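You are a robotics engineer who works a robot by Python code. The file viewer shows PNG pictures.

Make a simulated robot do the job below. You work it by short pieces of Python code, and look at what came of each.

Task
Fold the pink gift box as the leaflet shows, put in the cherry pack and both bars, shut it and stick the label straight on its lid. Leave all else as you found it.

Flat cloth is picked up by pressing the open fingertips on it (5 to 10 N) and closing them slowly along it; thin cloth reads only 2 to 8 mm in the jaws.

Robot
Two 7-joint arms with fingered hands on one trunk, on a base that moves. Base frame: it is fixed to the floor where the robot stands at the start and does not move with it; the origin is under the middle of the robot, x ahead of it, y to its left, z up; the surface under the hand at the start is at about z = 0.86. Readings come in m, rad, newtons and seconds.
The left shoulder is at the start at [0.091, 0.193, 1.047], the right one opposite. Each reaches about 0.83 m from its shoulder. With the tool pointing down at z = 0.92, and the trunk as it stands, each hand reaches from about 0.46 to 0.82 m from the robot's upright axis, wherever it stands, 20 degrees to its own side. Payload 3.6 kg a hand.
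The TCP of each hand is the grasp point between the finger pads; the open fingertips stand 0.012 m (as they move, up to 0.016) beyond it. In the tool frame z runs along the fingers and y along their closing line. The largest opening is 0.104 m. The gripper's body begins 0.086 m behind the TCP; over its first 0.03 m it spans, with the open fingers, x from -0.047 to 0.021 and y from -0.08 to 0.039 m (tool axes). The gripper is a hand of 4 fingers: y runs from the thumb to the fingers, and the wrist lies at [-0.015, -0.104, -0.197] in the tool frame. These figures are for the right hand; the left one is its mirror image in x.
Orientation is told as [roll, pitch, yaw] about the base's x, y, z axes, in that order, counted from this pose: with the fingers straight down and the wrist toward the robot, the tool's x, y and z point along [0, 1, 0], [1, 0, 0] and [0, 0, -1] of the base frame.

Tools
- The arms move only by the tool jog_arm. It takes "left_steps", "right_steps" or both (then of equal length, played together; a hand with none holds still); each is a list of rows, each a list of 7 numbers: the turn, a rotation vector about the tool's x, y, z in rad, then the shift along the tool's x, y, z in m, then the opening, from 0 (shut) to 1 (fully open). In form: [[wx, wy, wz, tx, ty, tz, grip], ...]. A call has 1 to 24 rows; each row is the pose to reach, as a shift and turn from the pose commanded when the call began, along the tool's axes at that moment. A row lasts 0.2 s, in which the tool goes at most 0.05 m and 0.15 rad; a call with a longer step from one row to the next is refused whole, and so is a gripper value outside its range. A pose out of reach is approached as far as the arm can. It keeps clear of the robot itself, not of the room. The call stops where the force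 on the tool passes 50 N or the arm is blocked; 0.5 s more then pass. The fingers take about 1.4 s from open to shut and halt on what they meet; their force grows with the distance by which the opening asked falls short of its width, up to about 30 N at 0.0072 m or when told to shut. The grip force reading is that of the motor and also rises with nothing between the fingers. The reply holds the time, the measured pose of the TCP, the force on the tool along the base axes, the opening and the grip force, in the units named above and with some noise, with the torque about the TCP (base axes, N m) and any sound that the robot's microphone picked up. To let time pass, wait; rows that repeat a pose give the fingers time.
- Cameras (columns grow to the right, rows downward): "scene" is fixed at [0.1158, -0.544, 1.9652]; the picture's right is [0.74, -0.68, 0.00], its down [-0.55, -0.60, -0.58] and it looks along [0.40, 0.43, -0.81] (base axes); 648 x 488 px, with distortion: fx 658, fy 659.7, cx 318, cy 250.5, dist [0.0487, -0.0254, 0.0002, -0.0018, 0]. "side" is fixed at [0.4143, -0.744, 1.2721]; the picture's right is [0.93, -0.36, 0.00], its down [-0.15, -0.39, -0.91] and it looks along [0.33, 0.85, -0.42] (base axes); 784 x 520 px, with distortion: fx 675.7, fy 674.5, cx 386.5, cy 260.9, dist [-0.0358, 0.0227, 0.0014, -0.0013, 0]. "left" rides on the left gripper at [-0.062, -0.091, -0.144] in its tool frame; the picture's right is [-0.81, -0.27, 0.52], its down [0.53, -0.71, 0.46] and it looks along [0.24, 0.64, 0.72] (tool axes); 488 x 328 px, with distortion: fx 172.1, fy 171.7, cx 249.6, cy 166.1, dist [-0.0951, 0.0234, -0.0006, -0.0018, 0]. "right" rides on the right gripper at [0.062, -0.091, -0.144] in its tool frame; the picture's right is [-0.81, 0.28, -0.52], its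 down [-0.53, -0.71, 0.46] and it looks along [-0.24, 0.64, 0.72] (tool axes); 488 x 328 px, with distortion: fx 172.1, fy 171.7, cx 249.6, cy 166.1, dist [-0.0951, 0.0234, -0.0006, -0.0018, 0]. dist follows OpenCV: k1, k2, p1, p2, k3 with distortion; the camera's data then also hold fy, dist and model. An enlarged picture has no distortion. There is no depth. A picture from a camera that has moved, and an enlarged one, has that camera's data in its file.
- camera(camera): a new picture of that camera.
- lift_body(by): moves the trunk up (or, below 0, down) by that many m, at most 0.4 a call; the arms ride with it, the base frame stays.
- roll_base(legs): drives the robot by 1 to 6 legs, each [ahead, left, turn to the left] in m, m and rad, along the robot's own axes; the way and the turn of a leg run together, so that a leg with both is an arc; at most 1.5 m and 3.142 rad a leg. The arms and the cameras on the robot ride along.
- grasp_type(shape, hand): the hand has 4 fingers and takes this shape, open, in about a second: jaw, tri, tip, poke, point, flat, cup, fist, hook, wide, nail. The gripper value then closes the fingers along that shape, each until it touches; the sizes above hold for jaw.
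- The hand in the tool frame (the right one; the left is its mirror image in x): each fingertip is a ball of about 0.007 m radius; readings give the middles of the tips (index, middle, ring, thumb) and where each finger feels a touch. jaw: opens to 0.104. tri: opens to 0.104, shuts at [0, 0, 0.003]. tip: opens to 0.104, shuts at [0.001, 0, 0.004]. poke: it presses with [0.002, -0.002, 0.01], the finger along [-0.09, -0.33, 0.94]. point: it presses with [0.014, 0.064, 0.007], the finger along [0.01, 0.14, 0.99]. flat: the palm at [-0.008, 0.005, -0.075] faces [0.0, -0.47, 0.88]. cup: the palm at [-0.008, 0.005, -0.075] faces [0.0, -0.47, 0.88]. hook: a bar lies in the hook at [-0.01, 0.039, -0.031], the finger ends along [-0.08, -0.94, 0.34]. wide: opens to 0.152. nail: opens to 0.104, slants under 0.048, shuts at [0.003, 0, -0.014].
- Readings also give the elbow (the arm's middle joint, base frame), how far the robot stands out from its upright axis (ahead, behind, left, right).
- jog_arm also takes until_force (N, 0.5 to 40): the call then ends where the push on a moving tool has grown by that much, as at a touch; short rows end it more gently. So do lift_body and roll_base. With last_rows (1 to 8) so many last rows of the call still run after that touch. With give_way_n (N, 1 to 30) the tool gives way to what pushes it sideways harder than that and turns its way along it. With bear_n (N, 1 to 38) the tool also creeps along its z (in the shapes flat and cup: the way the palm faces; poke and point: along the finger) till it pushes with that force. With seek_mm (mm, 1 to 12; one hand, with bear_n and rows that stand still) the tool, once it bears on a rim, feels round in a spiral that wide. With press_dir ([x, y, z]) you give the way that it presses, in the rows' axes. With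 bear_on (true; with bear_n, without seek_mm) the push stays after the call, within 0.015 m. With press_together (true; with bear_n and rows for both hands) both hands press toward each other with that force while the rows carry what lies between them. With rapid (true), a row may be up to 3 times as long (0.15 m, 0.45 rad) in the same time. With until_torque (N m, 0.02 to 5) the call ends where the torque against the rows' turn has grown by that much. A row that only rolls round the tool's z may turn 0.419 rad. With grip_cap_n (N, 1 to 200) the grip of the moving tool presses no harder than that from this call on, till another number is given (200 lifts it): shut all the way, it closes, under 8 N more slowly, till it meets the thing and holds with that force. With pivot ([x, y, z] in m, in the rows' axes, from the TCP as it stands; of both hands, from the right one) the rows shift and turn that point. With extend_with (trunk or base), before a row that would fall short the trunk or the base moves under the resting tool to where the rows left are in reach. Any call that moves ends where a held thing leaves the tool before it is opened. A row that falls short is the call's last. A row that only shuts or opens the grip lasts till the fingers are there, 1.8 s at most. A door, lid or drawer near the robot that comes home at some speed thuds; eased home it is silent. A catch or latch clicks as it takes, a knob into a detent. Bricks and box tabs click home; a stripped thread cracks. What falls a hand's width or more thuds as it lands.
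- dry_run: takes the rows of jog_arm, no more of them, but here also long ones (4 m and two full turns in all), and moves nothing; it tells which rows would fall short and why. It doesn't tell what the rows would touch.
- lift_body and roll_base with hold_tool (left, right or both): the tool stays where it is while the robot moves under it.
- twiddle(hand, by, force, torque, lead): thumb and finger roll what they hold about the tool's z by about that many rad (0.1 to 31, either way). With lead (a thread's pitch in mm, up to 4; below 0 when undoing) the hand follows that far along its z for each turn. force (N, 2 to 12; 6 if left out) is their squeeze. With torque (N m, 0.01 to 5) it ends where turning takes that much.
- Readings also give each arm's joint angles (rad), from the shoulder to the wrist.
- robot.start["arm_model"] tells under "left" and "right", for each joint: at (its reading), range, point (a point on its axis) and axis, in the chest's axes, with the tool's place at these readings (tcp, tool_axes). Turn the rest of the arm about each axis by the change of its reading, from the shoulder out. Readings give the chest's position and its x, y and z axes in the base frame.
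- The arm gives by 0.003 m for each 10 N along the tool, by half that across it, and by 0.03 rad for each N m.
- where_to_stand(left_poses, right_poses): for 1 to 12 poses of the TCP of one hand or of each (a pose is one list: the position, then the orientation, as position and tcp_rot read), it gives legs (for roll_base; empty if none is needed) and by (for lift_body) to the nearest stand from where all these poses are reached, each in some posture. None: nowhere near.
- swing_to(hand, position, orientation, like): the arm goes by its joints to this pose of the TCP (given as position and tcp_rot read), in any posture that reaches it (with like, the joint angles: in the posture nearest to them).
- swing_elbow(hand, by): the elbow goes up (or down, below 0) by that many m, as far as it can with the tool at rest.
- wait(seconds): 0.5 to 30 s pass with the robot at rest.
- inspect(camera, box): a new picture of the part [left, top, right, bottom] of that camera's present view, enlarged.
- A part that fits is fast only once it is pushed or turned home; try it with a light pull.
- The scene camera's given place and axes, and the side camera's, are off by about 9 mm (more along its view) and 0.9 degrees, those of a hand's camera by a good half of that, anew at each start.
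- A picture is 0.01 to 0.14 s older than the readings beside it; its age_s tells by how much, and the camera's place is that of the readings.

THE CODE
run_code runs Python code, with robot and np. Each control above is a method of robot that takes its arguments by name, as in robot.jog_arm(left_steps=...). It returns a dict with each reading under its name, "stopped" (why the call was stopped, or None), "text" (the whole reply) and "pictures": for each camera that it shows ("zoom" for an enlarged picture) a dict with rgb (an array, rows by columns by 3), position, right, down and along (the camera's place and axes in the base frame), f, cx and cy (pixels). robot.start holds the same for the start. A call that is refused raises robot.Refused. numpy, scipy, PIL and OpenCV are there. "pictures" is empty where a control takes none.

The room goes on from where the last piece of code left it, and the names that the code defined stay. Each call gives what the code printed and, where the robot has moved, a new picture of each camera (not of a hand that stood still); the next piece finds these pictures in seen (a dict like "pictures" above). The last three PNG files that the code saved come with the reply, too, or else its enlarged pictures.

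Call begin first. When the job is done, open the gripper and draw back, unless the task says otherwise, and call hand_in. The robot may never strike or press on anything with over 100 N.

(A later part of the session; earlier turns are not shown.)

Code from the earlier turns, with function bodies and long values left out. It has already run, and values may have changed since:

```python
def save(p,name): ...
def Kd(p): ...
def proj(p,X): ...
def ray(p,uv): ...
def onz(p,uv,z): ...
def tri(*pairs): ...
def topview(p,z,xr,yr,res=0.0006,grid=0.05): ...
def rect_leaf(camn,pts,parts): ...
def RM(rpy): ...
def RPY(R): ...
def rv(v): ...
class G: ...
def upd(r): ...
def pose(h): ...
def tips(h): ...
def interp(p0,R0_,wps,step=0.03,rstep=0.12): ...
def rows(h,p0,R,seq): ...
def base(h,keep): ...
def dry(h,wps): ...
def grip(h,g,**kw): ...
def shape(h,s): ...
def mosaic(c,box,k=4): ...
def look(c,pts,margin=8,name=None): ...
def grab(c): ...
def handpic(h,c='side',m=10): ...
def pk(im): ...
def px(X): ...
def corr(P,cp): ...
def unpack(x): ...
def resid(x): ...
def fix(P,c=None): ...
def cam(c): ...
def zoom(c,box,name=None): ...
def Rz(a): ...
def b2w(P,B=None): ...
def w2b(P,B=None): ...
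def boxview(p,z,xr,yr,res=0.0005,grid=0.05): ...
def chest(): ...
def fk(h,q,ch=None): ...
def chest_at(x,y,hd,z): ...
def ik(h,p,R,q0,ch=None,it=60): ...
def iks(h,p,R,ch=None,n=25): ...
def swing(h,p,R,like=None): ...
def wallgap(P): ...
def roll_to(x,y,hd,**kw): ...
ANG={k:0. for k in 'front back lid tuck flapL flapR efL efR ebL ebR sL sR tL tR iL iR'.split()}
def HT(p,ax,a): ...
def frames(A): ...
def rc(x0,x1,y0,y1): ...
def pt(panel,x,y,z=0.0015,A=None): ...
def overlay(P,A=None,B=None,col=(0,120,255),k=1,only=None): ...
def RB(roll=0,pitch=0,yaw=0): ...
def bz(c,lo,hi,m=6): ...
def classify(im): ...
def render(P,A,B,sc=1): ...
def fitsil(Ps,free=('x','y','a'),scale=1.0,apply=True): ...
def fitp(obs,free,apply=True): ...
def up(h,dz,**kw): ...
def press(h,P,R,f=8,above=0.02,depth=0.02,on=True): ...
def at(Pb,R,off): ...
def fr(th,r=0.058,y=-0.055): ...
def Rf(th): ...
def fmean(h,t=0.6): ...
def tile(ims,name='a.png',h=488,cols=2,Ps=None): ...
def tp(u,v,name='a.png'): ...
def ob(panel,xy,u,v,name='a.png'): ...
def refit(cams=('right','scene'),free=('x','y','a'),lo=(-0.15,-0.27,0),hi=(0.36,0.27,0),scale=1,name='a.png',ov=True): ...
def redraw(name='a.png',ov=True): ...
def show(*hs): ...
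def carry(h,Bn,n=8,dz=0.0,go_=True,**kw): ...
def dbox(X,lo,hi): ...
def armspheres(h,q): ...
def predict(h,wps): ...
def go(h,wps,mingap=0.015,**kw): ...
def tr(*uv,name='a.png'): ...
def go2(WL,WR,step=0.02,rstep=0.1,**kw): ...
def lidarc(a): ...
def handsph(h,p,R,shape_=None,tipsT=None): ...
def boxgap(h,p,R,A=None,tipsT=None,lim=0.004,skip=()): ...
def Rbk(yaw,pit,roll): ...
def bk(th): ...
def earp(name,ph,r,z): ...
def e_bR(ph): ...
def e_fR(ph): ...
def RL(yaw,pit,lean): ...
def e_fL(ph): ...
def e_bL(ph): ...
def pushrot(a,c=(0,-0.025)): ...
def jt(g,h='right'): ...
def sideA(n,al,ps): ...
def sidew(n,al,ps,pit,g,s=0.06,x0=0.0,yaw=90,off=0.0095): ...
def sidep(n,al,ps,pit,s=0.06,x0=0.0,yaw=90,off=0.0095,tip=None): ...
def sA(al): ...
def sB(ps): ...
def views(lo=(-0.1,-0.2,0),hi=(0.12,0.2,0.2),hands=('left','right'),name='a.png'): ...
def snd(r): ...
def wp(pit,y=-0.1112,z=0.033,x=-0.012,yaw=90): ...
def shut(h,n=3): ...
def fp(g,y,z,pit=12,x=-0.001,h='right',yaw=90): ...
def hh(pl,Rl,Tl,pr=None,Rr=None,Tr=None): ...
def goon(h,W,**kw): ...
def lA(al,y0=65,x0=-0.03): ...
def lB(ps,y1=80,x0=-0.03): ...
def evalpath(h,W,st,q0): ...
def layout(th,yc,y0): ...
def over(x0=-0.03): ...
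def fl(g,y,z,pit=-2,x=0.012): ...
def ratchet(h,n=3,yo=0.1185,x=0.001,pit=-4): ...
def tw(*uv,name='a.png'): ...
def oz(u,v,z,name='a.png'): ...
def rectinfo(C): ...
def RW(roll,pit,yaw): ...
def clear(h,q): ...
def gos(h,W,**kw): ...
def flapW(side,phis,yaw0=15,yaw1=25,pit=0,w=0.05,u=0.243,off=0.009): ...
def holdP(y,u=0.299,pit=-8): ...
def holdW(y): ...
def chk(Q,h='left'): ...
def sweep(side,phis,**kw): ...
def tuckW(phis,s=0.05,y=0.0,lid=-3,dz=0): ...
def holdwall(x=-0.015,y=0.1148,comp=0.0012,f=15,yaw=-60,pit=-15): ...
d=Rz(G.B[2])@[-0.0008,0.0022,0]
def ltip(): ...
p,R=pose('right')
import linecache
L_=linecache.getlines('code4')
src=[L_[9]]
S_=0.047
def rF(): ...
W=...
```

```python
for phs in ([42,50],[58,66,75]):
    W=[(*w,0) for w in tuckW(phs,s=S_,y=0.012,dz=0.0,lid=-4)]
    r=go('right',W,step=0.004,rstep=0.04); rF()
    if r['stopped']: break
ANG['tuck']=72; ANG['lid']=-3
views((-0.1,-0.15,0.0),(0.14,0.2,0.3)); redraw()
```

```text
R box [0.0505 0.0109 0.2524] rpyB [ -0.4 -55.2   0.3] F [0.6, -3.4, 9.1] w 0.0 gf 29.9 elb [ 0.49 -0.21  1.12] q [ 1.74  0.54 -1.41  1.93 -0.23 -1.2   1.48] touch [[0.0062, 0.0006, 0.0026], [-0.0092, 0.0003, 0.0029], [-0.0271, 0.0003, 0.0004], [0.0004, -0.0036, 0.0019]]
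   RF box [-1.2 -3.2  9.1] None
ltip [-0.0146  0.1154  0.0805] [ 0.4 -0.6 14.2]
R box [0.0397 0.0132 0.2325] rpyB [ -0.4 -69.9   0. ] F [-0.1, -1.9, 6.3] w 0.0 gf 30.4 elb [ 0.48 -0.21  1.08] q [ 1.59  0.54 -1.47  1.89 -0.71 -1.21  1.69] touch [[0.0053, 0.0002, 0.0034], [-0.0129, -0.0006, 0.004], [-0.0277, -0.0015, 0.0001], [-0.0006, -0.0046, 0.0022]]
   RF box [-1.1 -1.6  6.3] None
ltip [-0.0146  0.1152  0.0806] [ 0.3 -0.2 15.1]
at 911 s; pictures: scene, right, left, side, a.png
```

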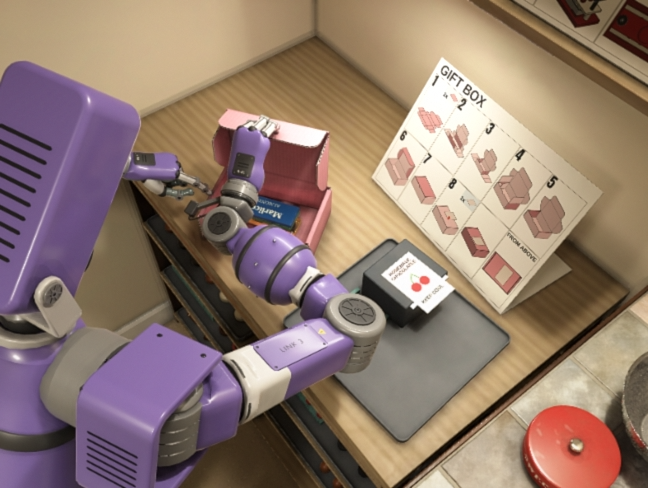

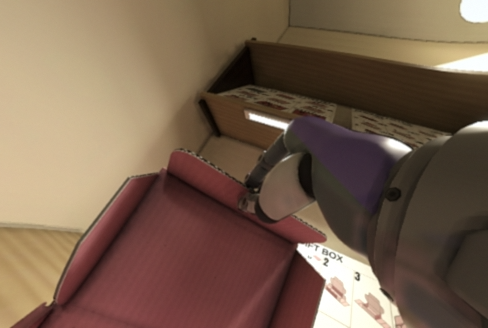

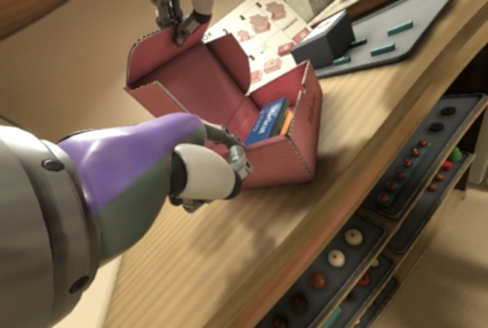

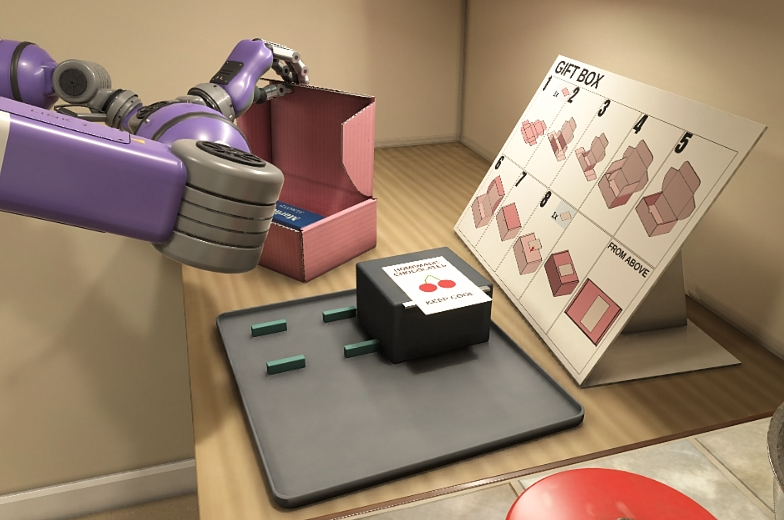

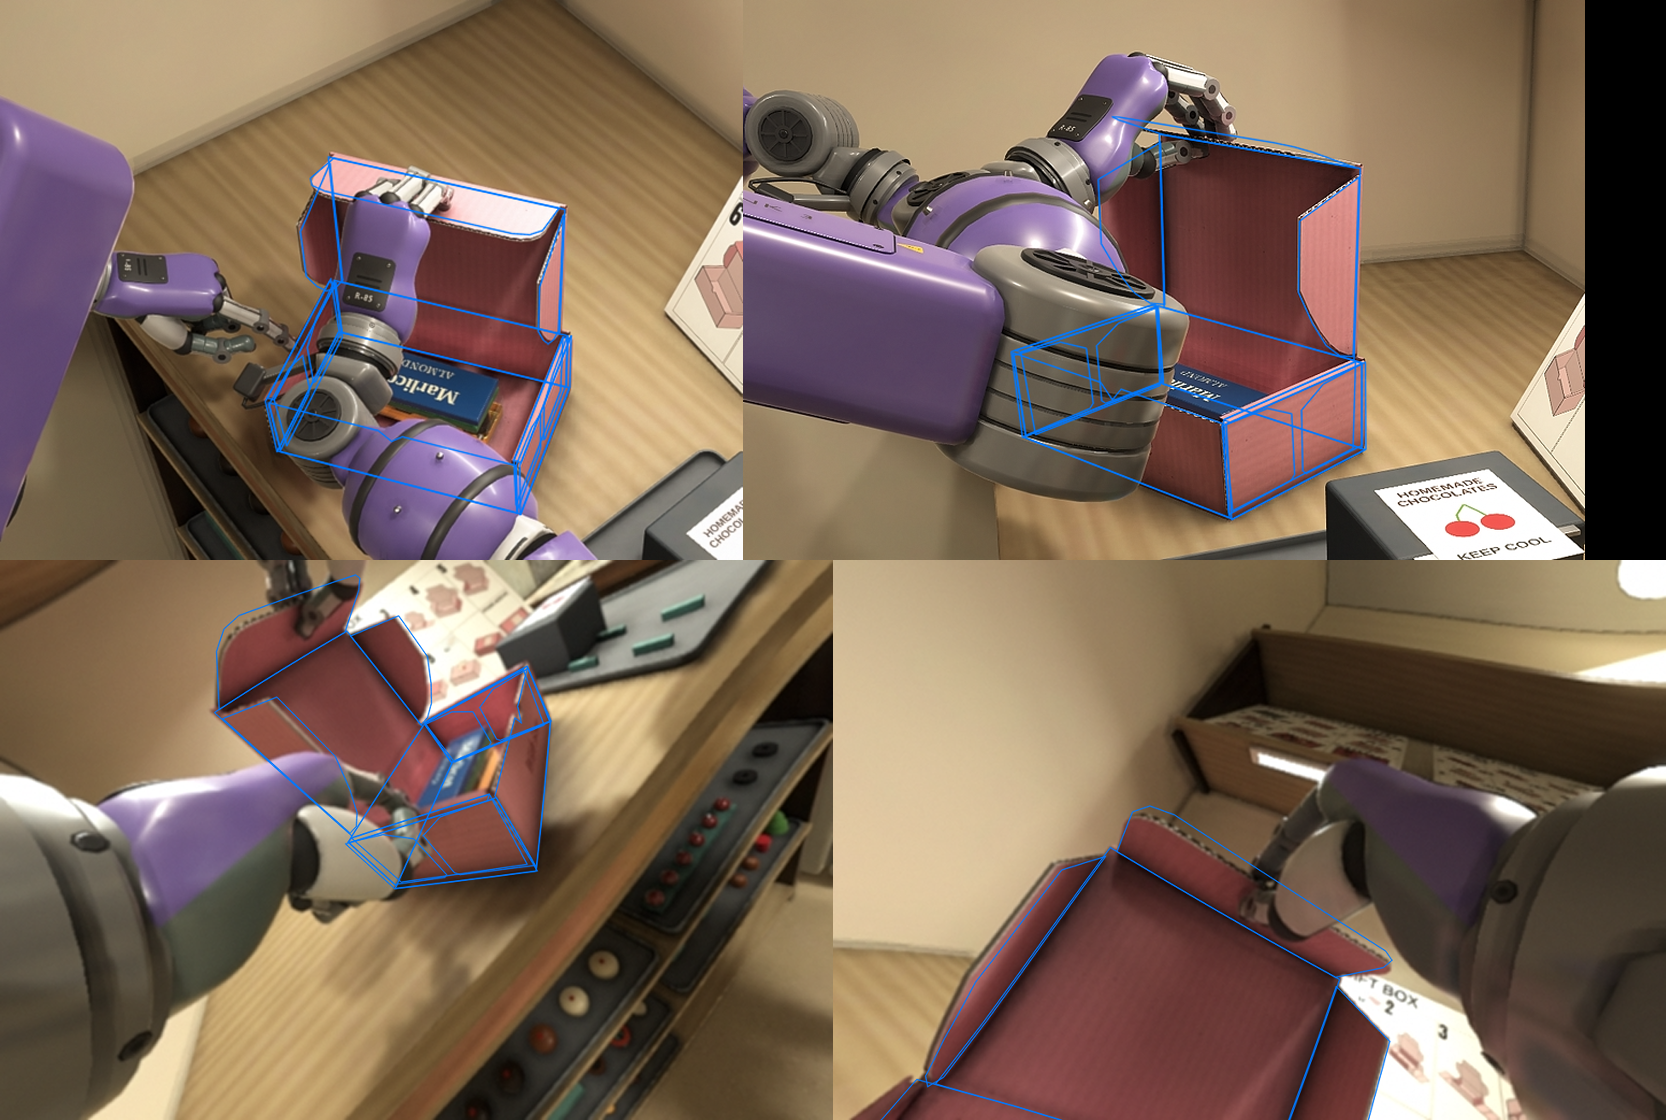

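```python
W=[(*w,0) for w in tuckW([83,90,97],s=S_,y=0.012,lid=-3)]
r=go('right',W,step=0.004,rstep=0.04); rF()
A1=bz('side',(-0.0,-0.15,0.15),(0.12,0.05,0.28))
W=[(*w,0) for w in tuckW([85,72,62],s=S_,y=0.012,lid=-3)]
r=go('right',W,step=0.006,rstep=0.06); rF()
grip('right',0.35); show('right')
p,R=pose('right'); goon('right',[(p-R[:,2]*0.05,R,0.35)],step=0.012)
ANG['tuck']=65
views((-0.1,-0.15,0.0),(0.14,0.2,0.3)); G.Ps[2]=A1
tile([overlay(G.Ps[0]),overlay(G.Ps[1]),overlay(A1,{'tuck':102}),overlay(G.Ps[3],k=2)],h=560,Ps=G.Ps)
```

```text
R box [0.0346 0.0126 0.2172] rpyB [  0.1 -78.6  -0.2] F [0.1, -0.8, 7.5] w 0.0 gf 29.8 elb [ 0.47 -0.21  1.06] q [ 1.53  0.52 -1.53  1.8  -0.98 -1.24  1.86] touch [[0.0044, -0.0004, 0.0049], [-0.0138, 0.0008, 0.0083], [-0.0272, -0.0018, 0.0007], [0.0013, -0.0041, 0.0011]]
   RF box [-0.3 -0.7  7.5] None
ltip [-0.0145  0.1154  0.0805] [ 0.1 -0.1 15.7]
R box [0.0452 0.0122 0.2399] rpyB [ -0.1 -61.4   0.3] F [-0.6, 0.8, 0.2] w 0.0 gf 30.3 elb [ 0.48 -0.21  1.09] q [ 1.66  0.55 -1.42  1.93 -0.44 -1.18  1.56] touch [[0.0058, -0.001, 0.0032], [-0.0128, -0.0011, 0.0033], [-0.0282, -0.0005, -0.0006], [0.001, -0.0039, 0.0019]]
   RF box [-0.1  1.   0.2] None
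ltip [-0.0148  0.1154  0.0804] [-0.1  0.5 15.7]
R box [0.046  0.0107 0.2396] rpyB [  0.7 -61.5  -0.5] F [0.6, 0.1, -0.6] w 0.0354 gf 0.0 elb [ 0.48 -0.21  1.09] q [ 1.66  0.55 -1.42  1.93 -0.45 -1.19  1.57] touch None
R box [0.0009 0.0121 0.2637] rpyB [  0.7 -61.5  -0.4] F [0.3, 0.1, -0.6] w 0.0357 gf 0.0 elb [ 0.48 -0.23  1.1 ] q [ 1.67  0.6  -1.41  2.13 -0.39 -1.32  1.49] touch None
at 918 s; pictures: scene, right, side, a.png
```

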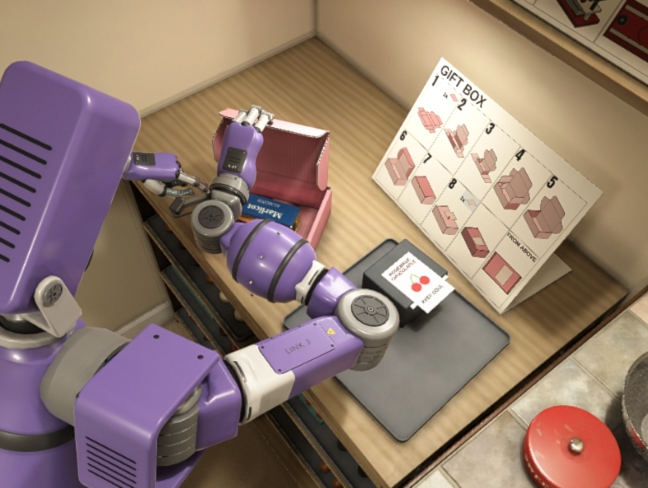

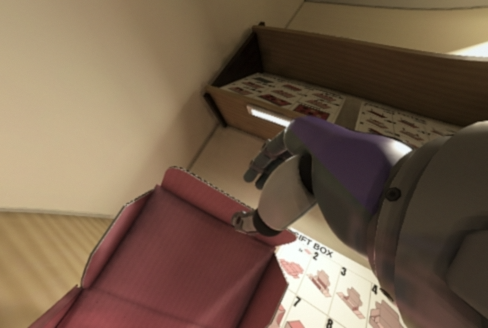

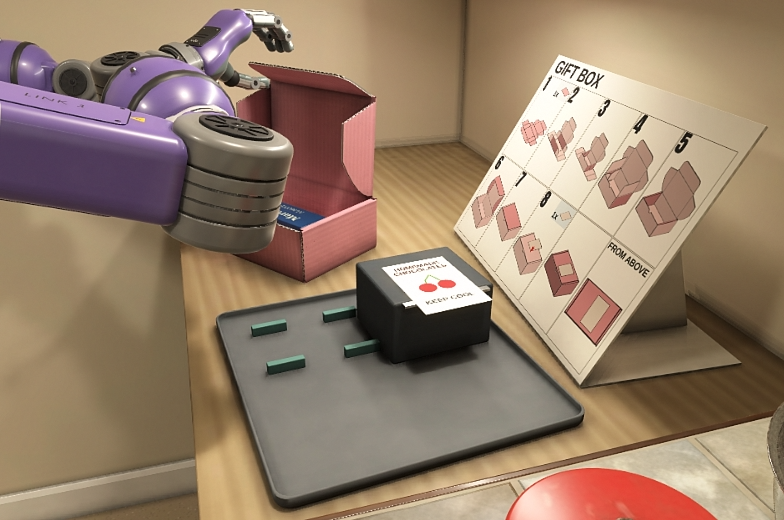

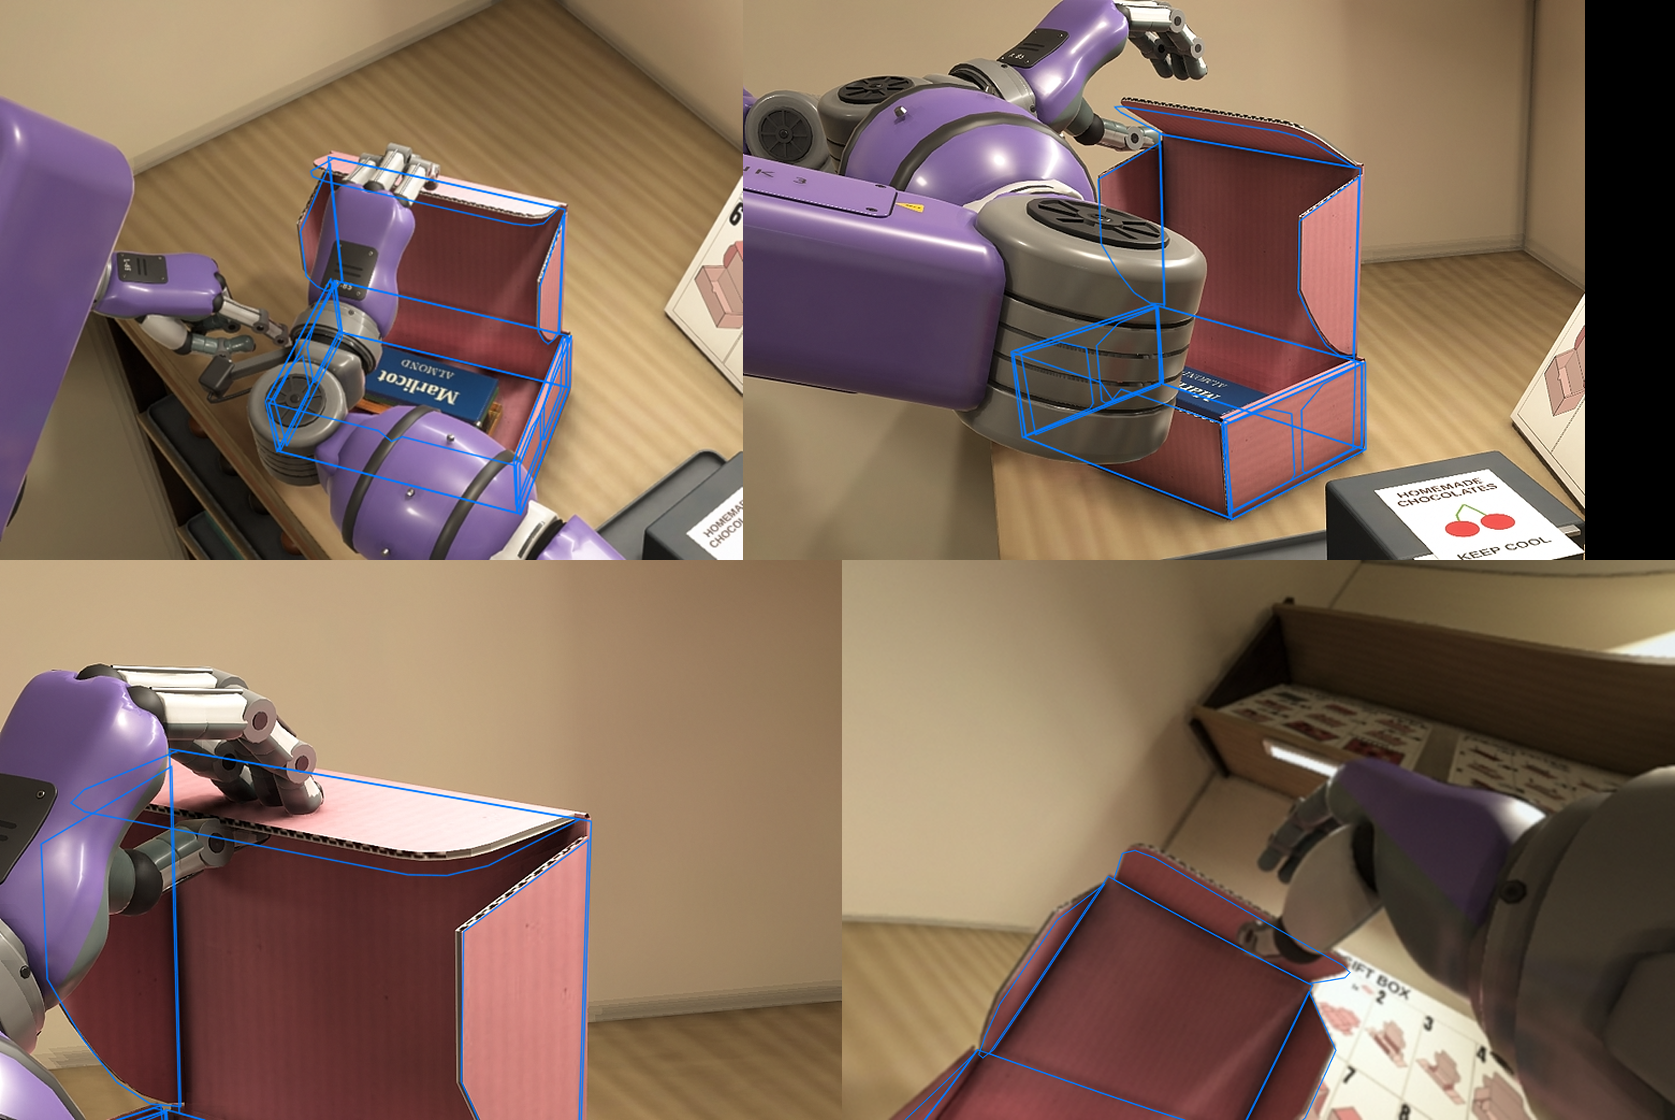

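```python
ANG['tuck']=58
def lidW(betas,g=0.9,d=0.022,y=0.025,pit=None,off=0.0075):
    W=[]
    for b in betas:
        pp=np.interp(b,[-3,20,60],[-5,0,0]) if pit is None else pit
        T=jt(g); f=np.array([0,T[0][1],0.0035])
        W.append((*at(pt('lid',0.2925-d,y,-off,A={'lid':b}),RB(0,pp,0),f),g))
    return W
bs=[-8,-3,10,20,30,40,50,62]
W=lidW(bs)
Wa=[(b2w([-0.02,0.0,0.30]),RB(0,-40,0),0.5),(W[0][0]+[0,0,0.1],W[0][1],0.9)]
print(predict('right',Wa+W))
for b,w in zip(bs,W): print(b,np.round(w2b(w[0]),3),boxgap('right',*w[:2],A={'lid':max(b,-3)},tipsT=jt(0.9),lim=0.008),hh(*pose('left'),None,*w[:2],jt(0.9)))
print([boxgap('right',p,R,tipsT=jt(0.7),lim=0.01) for p,R,_ in interp(*pose('right'),Wa+W[:1],0.02,0.15)])
```

```text
{'ok': True, 'near': 'tray', 'gap': 0.147, 'margin': 0.32, 'q': array([ 1.8 ,  0.51, -1.29,  2.  ,  0.85, -1.6 ,  1.21]), 'elb': array([ 0.49, -0.2 ,  1.14])}
-8 [0.049 0.025 0.193] {('lid', 'f0'): 4, ('lid', 'f1'): -2, ('lid', 'f2'): 0, ('tuck', 'f0'): 4, ('tuck', 'f1'): -2, ('tuck', 'f2'): 0} (116, 'f0', 'tip3')
-3 [0.039 0.025 0.195] {('lid', 'f0'): -4, ('lid', 'tip0'): 0, ('lid', 'f1'): -9, ('lid', 'tip1'): 0, ('lid', 'f2'): -9, ('lid', 'tip2'): 0, ('tuck', 'f0'): -3, ('tuck', 'f1'): -7, ('tuck', 'f2'): -7} (117, 'f0', 'tip3')
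10 [0.011 0.025 0.198] {('lid', 'f0'): 0, ('lid', 'tip0'): 0, ('lid', 'f1'): -4, ('lid', 'tip1'): 0, ('lid', 'f2'): -3, ('lid', 'tip2'): 1, ('tuck', 'f0'): 2, ('tuck', 'f1'): -3, ('tuck', 'f2'): -3} (122, 'f0', 'tip3')
20 [-0.011  0.025  0.196] {('lid', 'f0'): 2, ('lid', 'tip0'): 0, ('lid', 'f1'): -1, ('lid', 'tip1'): 0, ('lid', 'f2'): 1, ('lid', 'tip2'): 2, ('tuck', 'f0'): 6, ('tuck', 'f1'): 0, ('tuck', 'f2'): 1} (127, 'f0', 'tip3')
30 [-0.031  0.025  0.189] {('lid', 'f0'): 3, ('lid', 'tip0'): 0, ('lid', 'f1'): 0, ('lid', 'tip1'): 0, ('lid', 'f2'): 3, ('lid', 'tip2'): 3, ('tuck', 'f1'): 3, ('tuck', 'f2'): 5} (117, 'f0', 'tip0')
40 [-0.05   0.025  0.178] {('lid', 'f0'): 4, ('lid', 'tip0'): 0, ('lid', 'f1'): 2, ('lid', 'tip1'): 0, ('lid', 'f2'): 5, ('lid', 'tip2'): 3, ('tuck', 'f1'): 6} (106, 'f0', 'tip0')
50 [-0.066  0.025  0.164] {('lid', 'f0'): 5, ('lid', 'tip0'): 0, ('lid', 'f1'): 3, ('lid', 'tip1'): 0, ('lid', 'f2'): 6, ('lid', 'tip2'): 3} (96, 'f0', 'tip0')
62 [-0.082  0.025  0.144] {('lid', 'f0'): 6, ('lid', 'tip0'): 0, ('lid', 'f1'): 4, ('lid', 'tip1'): 0, ('lid', 'tip2'): 4} (87, 'f0', 'tip0')
[{}, {}, {}, {}, {}, {}, {}, {}, {}, {}, {('lid', 'tip0'): 8, ('lid', 'tip1'): 7, ('tuck', 'tip0'): 8, ('tuck', 'tip1'): 7}, {('lid', 'f0'): 0, ('lid', 'tip0'): -1, ('lid', 'f1'): -4, ('lid', 'tip1'): -1, ('lid', 'f2'): -1, ('lid', 'tip2'): 0, ('tuck', 'f0'): 0, ('tuck', 'tip0'): 0, ('tuck', 'f1'): -4, ('tuck', 'tip1'): 1, ('tuck', 'f2'): -1, ('tuck', 'tip2'): 0}, {('lid', 'f0'): 0, ('lid', 'tip0'): 0, ('lid', 'f1'): -7, ('lid', 'tip1'): 1, ('lid', 'f2'): -5, ('lid', 'tip2'): 1, ('tuck', 'f0'): 1, ('tuck', 'f1'): -7, ('tuck', 'f2'): -3, ('tuck', 'thb'): 8}]
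at 918 s; pictures: none, as the robot has not moved
```

```python
W0=lidW([-12],d=0.018,pit=0)[0]
print(boxgap('right',*W0[:2],tipsT=jt(0.9),lim=0.008))
Wa=[(b2w([-0.02,0.0,0.30]),RB(0,-40,0),0.5),(b2w([0.01,0.02,0.31]),RB(0,-12,0),0.9),(W0[0]+[0,0,0.085],W0[1],0.9)]
print(predict('right',Wa+[W0]))
gos('right',Wa); gos('right',[W0],step=0.012,until_force=2.5); rF()
r=go('right',lidW([-5,3,10,20,30],pit=0),step=0.008); rF()
ANG['lid']=31
views((-0.1,-0.15,0.0),(0.14,0.2,0.26)); redraw()
```

```text
{('tuck', 'th'): -1, ('tuck', 'thb'): 3}
{'ok': True, 'near': 'tray', 'gap': 0.147, 'margin': 0.32, 'q': array([ 1.96,  0.25, -1.24,  1.29,  0.94, -1.42,  0.82]), 'elb': array([ 0.49, -0.11,  1.18])}
R box [0.0597 0.0244 0.2834] rpyB [ 0.1  0.4 -0. ] F [0.3, 0.4, 0.0] w 0.0942 gf 0.0 elb [ 0.49 -0.1   1.23] q [ 2.1   0.18 -1.16  1.15  1.02 -1.52  0.72] touch None
R box [0.0591 0.023  0.2016] rpyB [ 0.  -0.1 -0.3] F [-0.2, -0.1, 1.0] w 0.0942 gf 0.1 elb [ 0.49 -0.11  1.18] q [ 1.96  0.25 -1.23  1.29  0.94 -1.42  0.82] touch None
   RF box [-0.2  0.   1. ] None
ltip [-0.014   0.1164  0.0792] [ 0.4 -0.5 15.2]
R box [-0.031   0.0248  0.1867] rpyB [ 0.1 -0.4 -0. ] F [2.5, 1.7, 1.5] w 0.0954 gf 0.0 elb [ 0.5  -0.17  1.16] q [ 1.9   0.42 -1.24  1.77  0.92 -1.57  1.07] touch [[0.0062, 0.0502, 0.0081], [-0.0099, 0.05, 0.006], None, None]
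   RF box [3.  0.2 1.5] None
ltip [-0.0137  0.1174  0.0802] [-1.5 -0.3 15.5]
at 928 s; pictures: scene, right, side, a.png
```

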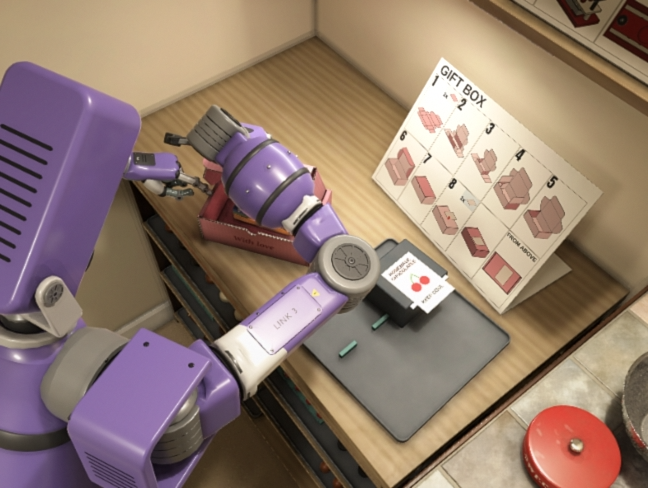

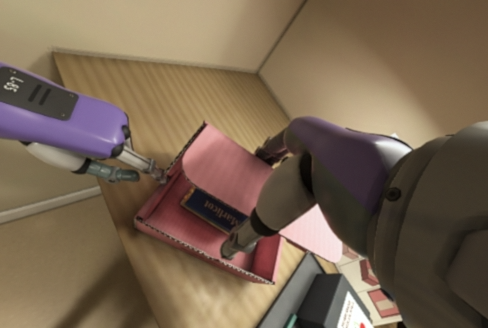

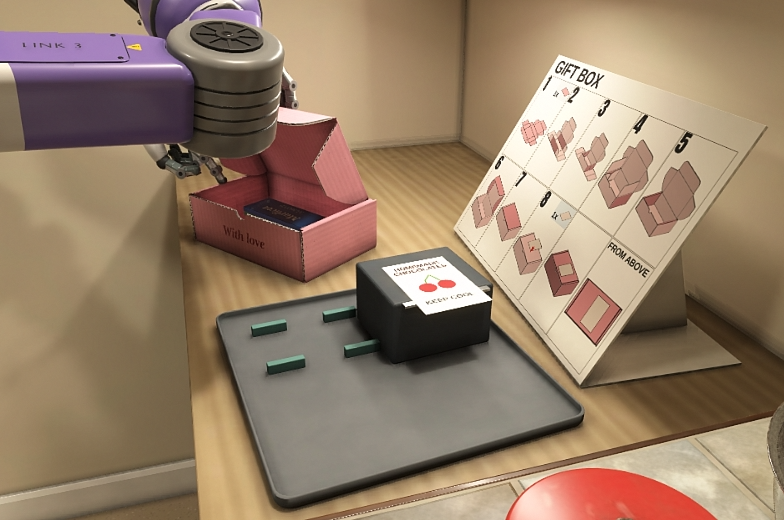

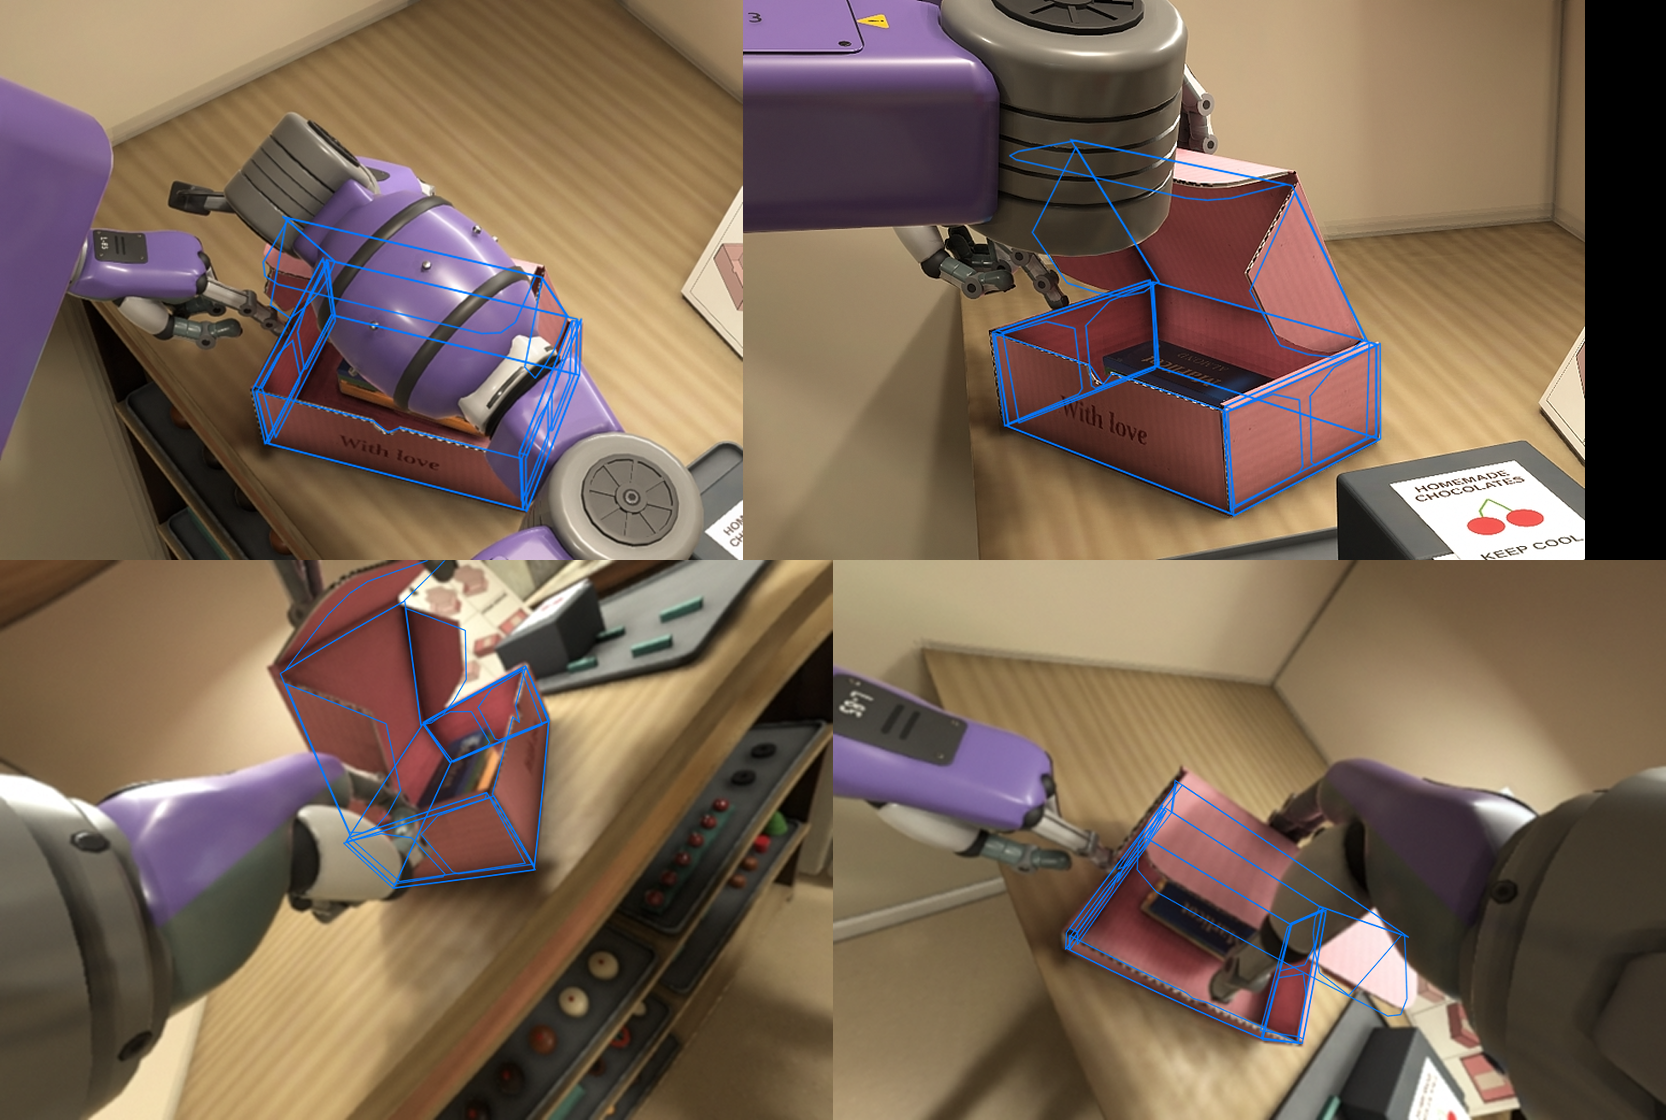

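```python
r=go('right',lidW([38,46,46,46],pit=0),step=0.005); rF()
ANG['lid']=45
G.Ps=[bz('side',(-0.1,-0.13,0.05),(0.08,-0.09,0.2)),bz('side',(-0.08,0.08,0.05),(0.08,0.13,0.17)),bz('scene',(-0.08,0.08,0.05),(0.08,0.13,0.17))]
P=cam('left'); P['cam']='left'; P['tool']=pose('left'); G.Ps.append(P)
redraw(ov=False)
```

```text
R box [-0.0617  0.0263  0.1722] rpyB [-0.2  0.1 -0.1] F [2.7, 2.5, 0.5] w 0.0939 gf 0.0 elb [ 0.5  -0.18  1.15] q [ 1.86  0.46 -1.25  1.9   0.9  -1.61  1.15] touch [[0.0061, 0.0492, 0.008], [-0.0115, 0.0487, 0.0081], None, None]
   RF box [3.6 0.8 0.5] None
ltip [-0.0145  0.1153  0.082 ] [ 0.3 -0.2 14.6]
at 930 s; pictures: scene, right, side, a.png
```

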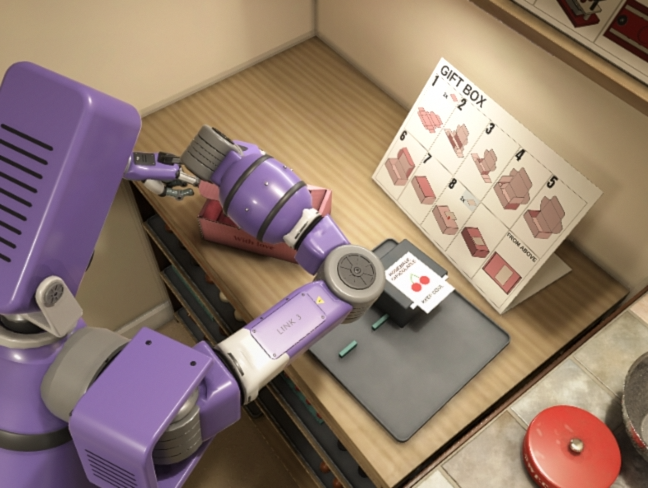

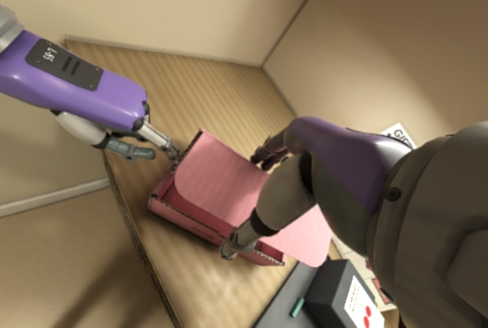

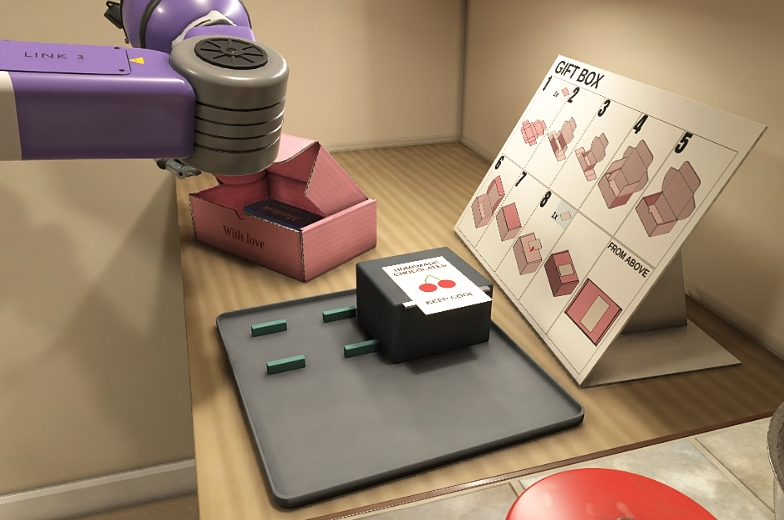

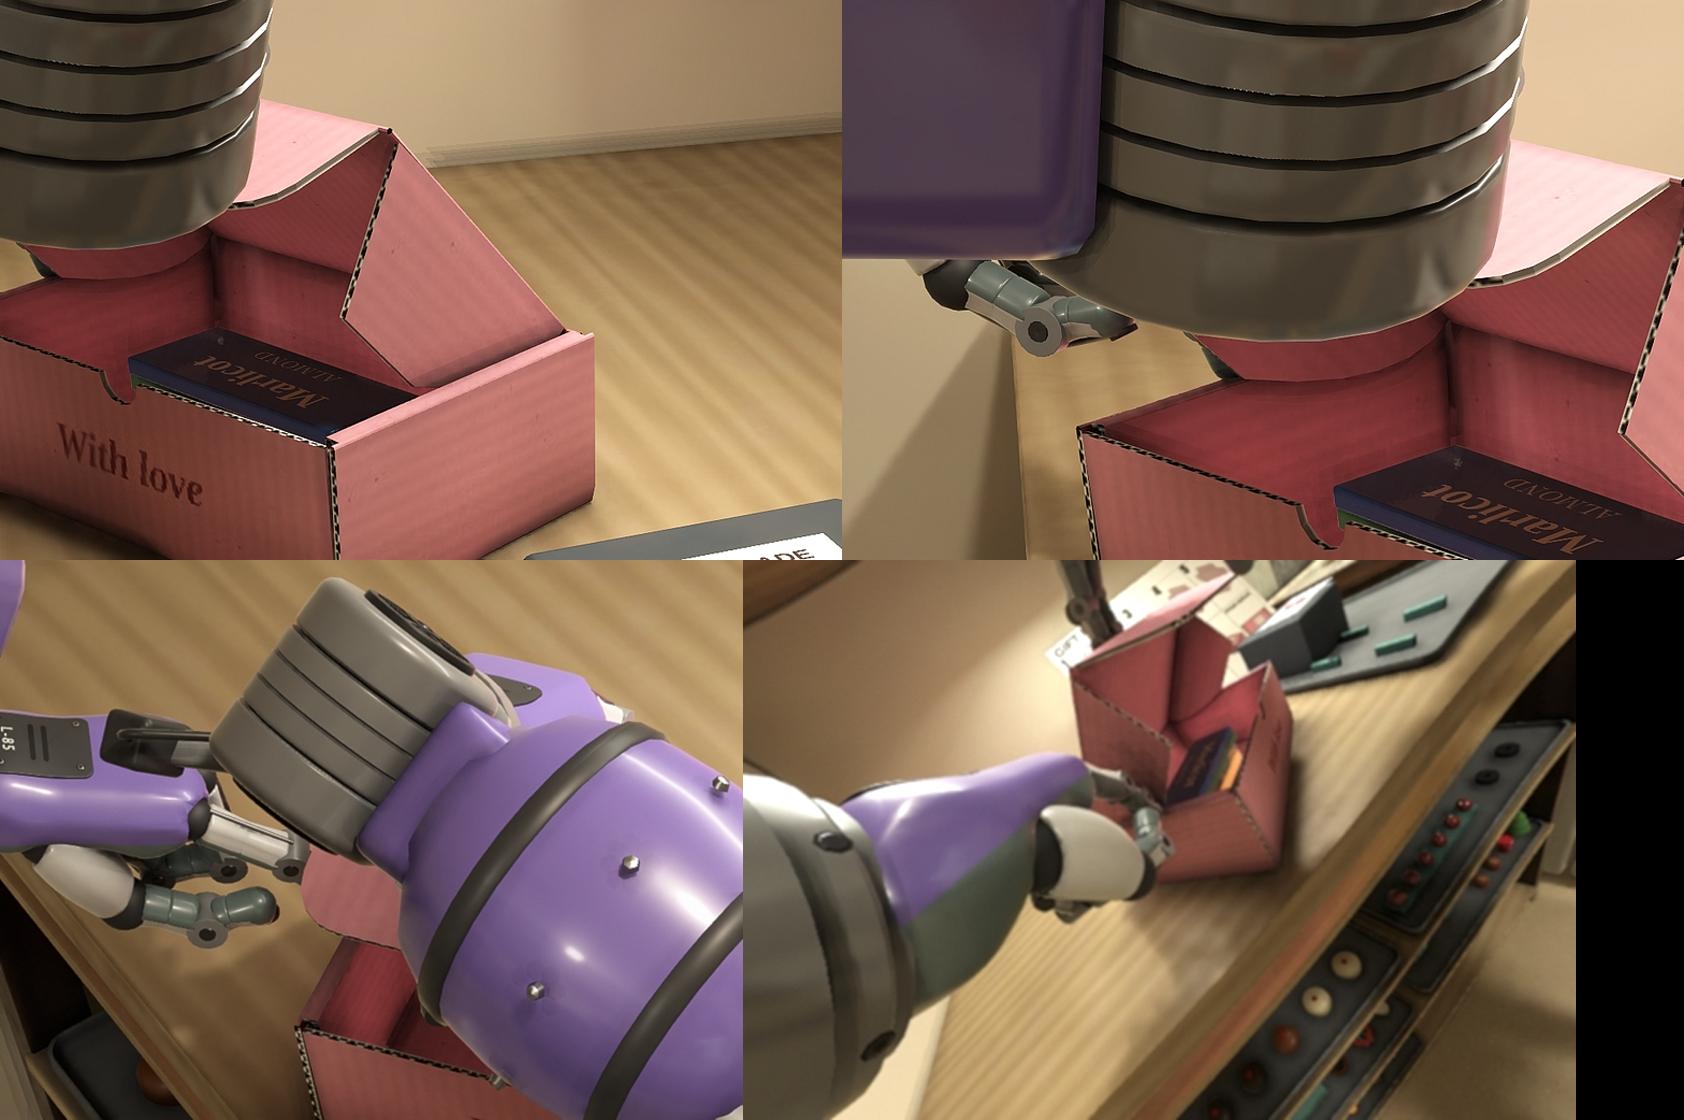

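```python
r=go('right',lidW([52,58,65,65,65],pit=0),step=0.005); rF()
A1=bz('side',(-0.12,-0.13,0.05),(0.08,-0.09,0.2)); A2=cam('left'); A2['cam']='left'; A2['tool']=pose('left')
r=go('right',lidW([55,45,35,25,18],pit=0),step=0.008); rF()
A3=bz('side',(-0.12,-0.13,0.05),(0.08,-0.09,0.2)); A4=cam('right'); A4['cam']='right'; A4['tool']=pose('right')
G.Ps=[A1,A2,A3,A4]
tile([overlay(A1,{'lid':64},only=('lid','tuck','flapR','front')),overlay(A2,{'lid':64},k=2,only=('lid','tuck','front')),overlay(A3,{'lid':30},only=('lid','tuck','flapR','front')),overlay(A4,{'lid':30},k=2,only=('lid','tuck','front'))],h=560,Ps=G.Ps)
```

```text
R box [-0.0837  0.0243  0.1385] rpyB [-0.1  0.  -0. ] F [0.8, 0.5, 1.1] w 0.0961 gf 0.1 elb [ 0.5  -0.2   1.13] q [ 1.79  0.5  -1.28  2.    0.83 -1.61  1.21] touch [[0.0062, 0.0511, 0.0095], [-0.0111, 0.0506, 0.0104], None, None]
   RF box [0.9 0.  1.1] None
ltip [-0.0141  0.1157  0.0804] [ 0.3  0.1 16.1]
R box [-0.0075  0.027   0.1954] rpyB [-0.1  0.1  0. ] F [0.1, 0.9, -0.4] w 0.0943 gf 0.0 elb [ 0.5  -0.15  1.17] q [ 1.91  0.37 -1.22  1.64  0.92 -1.56  1.  ] touch None
   RF box [ 0.5  0.7 -0.4] None
ltip [-0.0142  0.1155  0.0802] [ 0.3  0.3 15.1]
at 936 s; pictures: scene, right, side, a.png
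```

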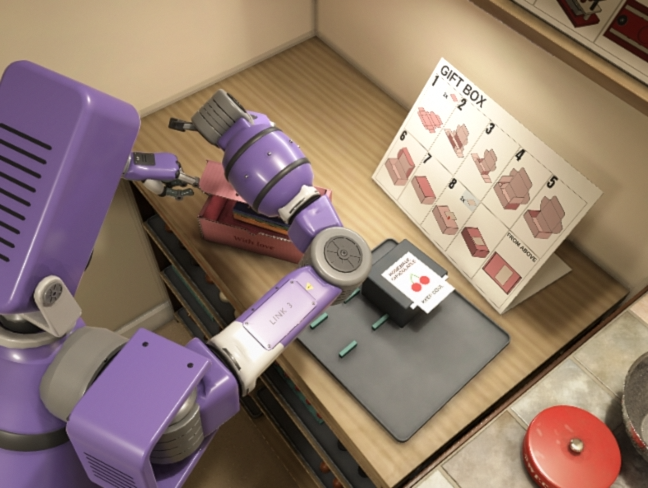

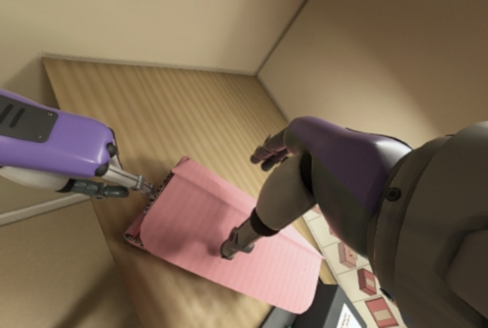

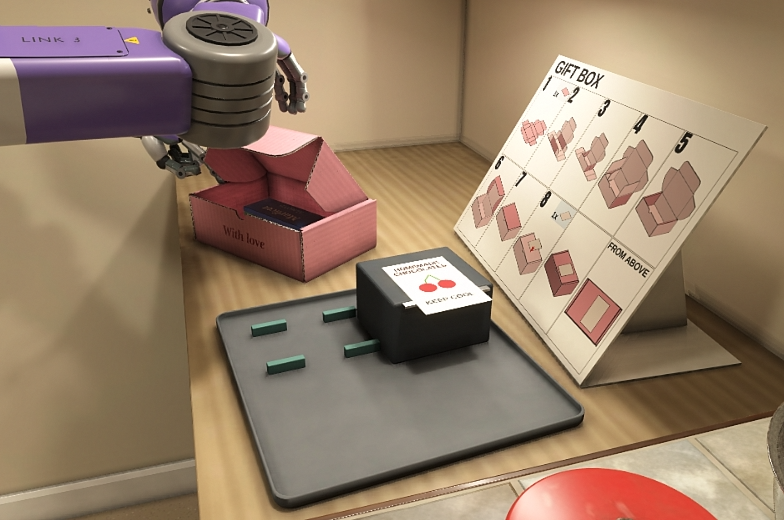

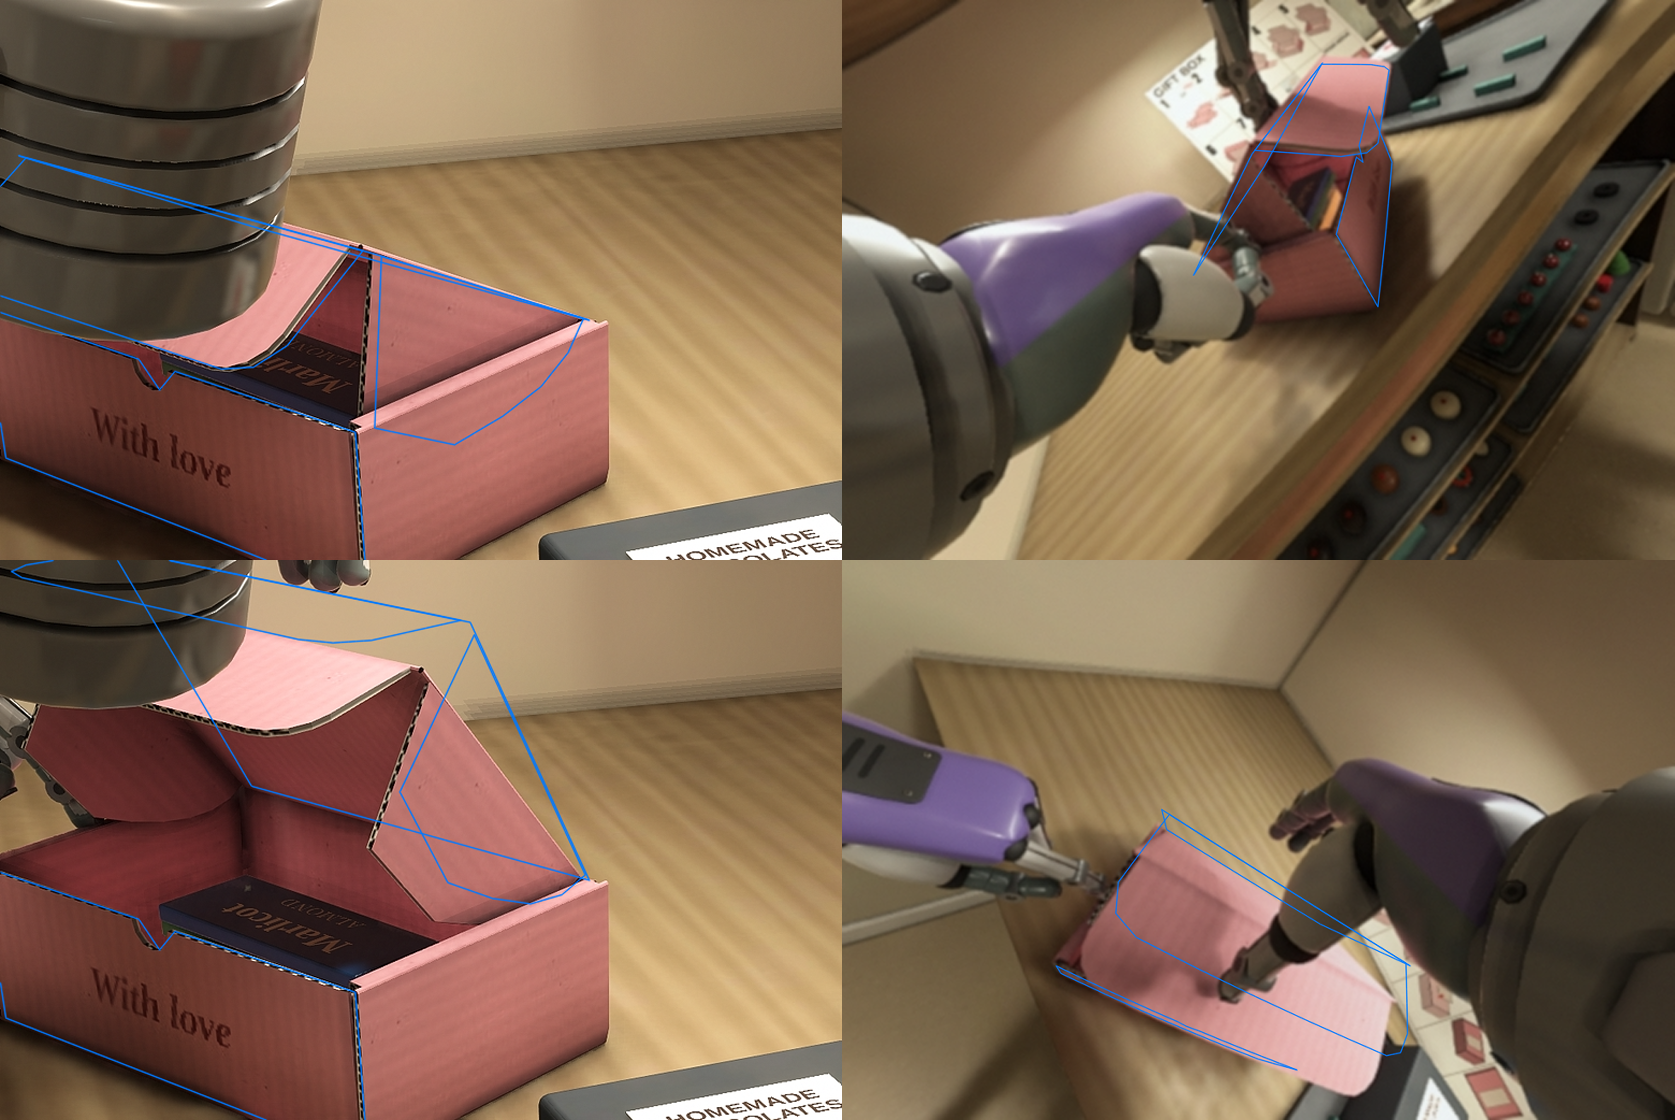

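```python
ANG['lid']=43
G.Ps=[bz('side',(-0.1,-0.13,0.0),(0.08,0.12,0.19)),bz('scene',(-0.1,-0.13,0.0),(0.08,0.12,0.19))]
for h in ('left','right'):
    P=cam(h); P['cam']=h; P['tool']=pose(h); G.Ps.append(P)
tile([overlay(P,k=2 if P['cam'] in ('left','right') else 1,only=('lid','tuck','front','flapR','flapL','tR','tL')) for P in G.Ps],h=620,Ps=G.Ps)
```

```text
at 936 s; pictures: a.png
```

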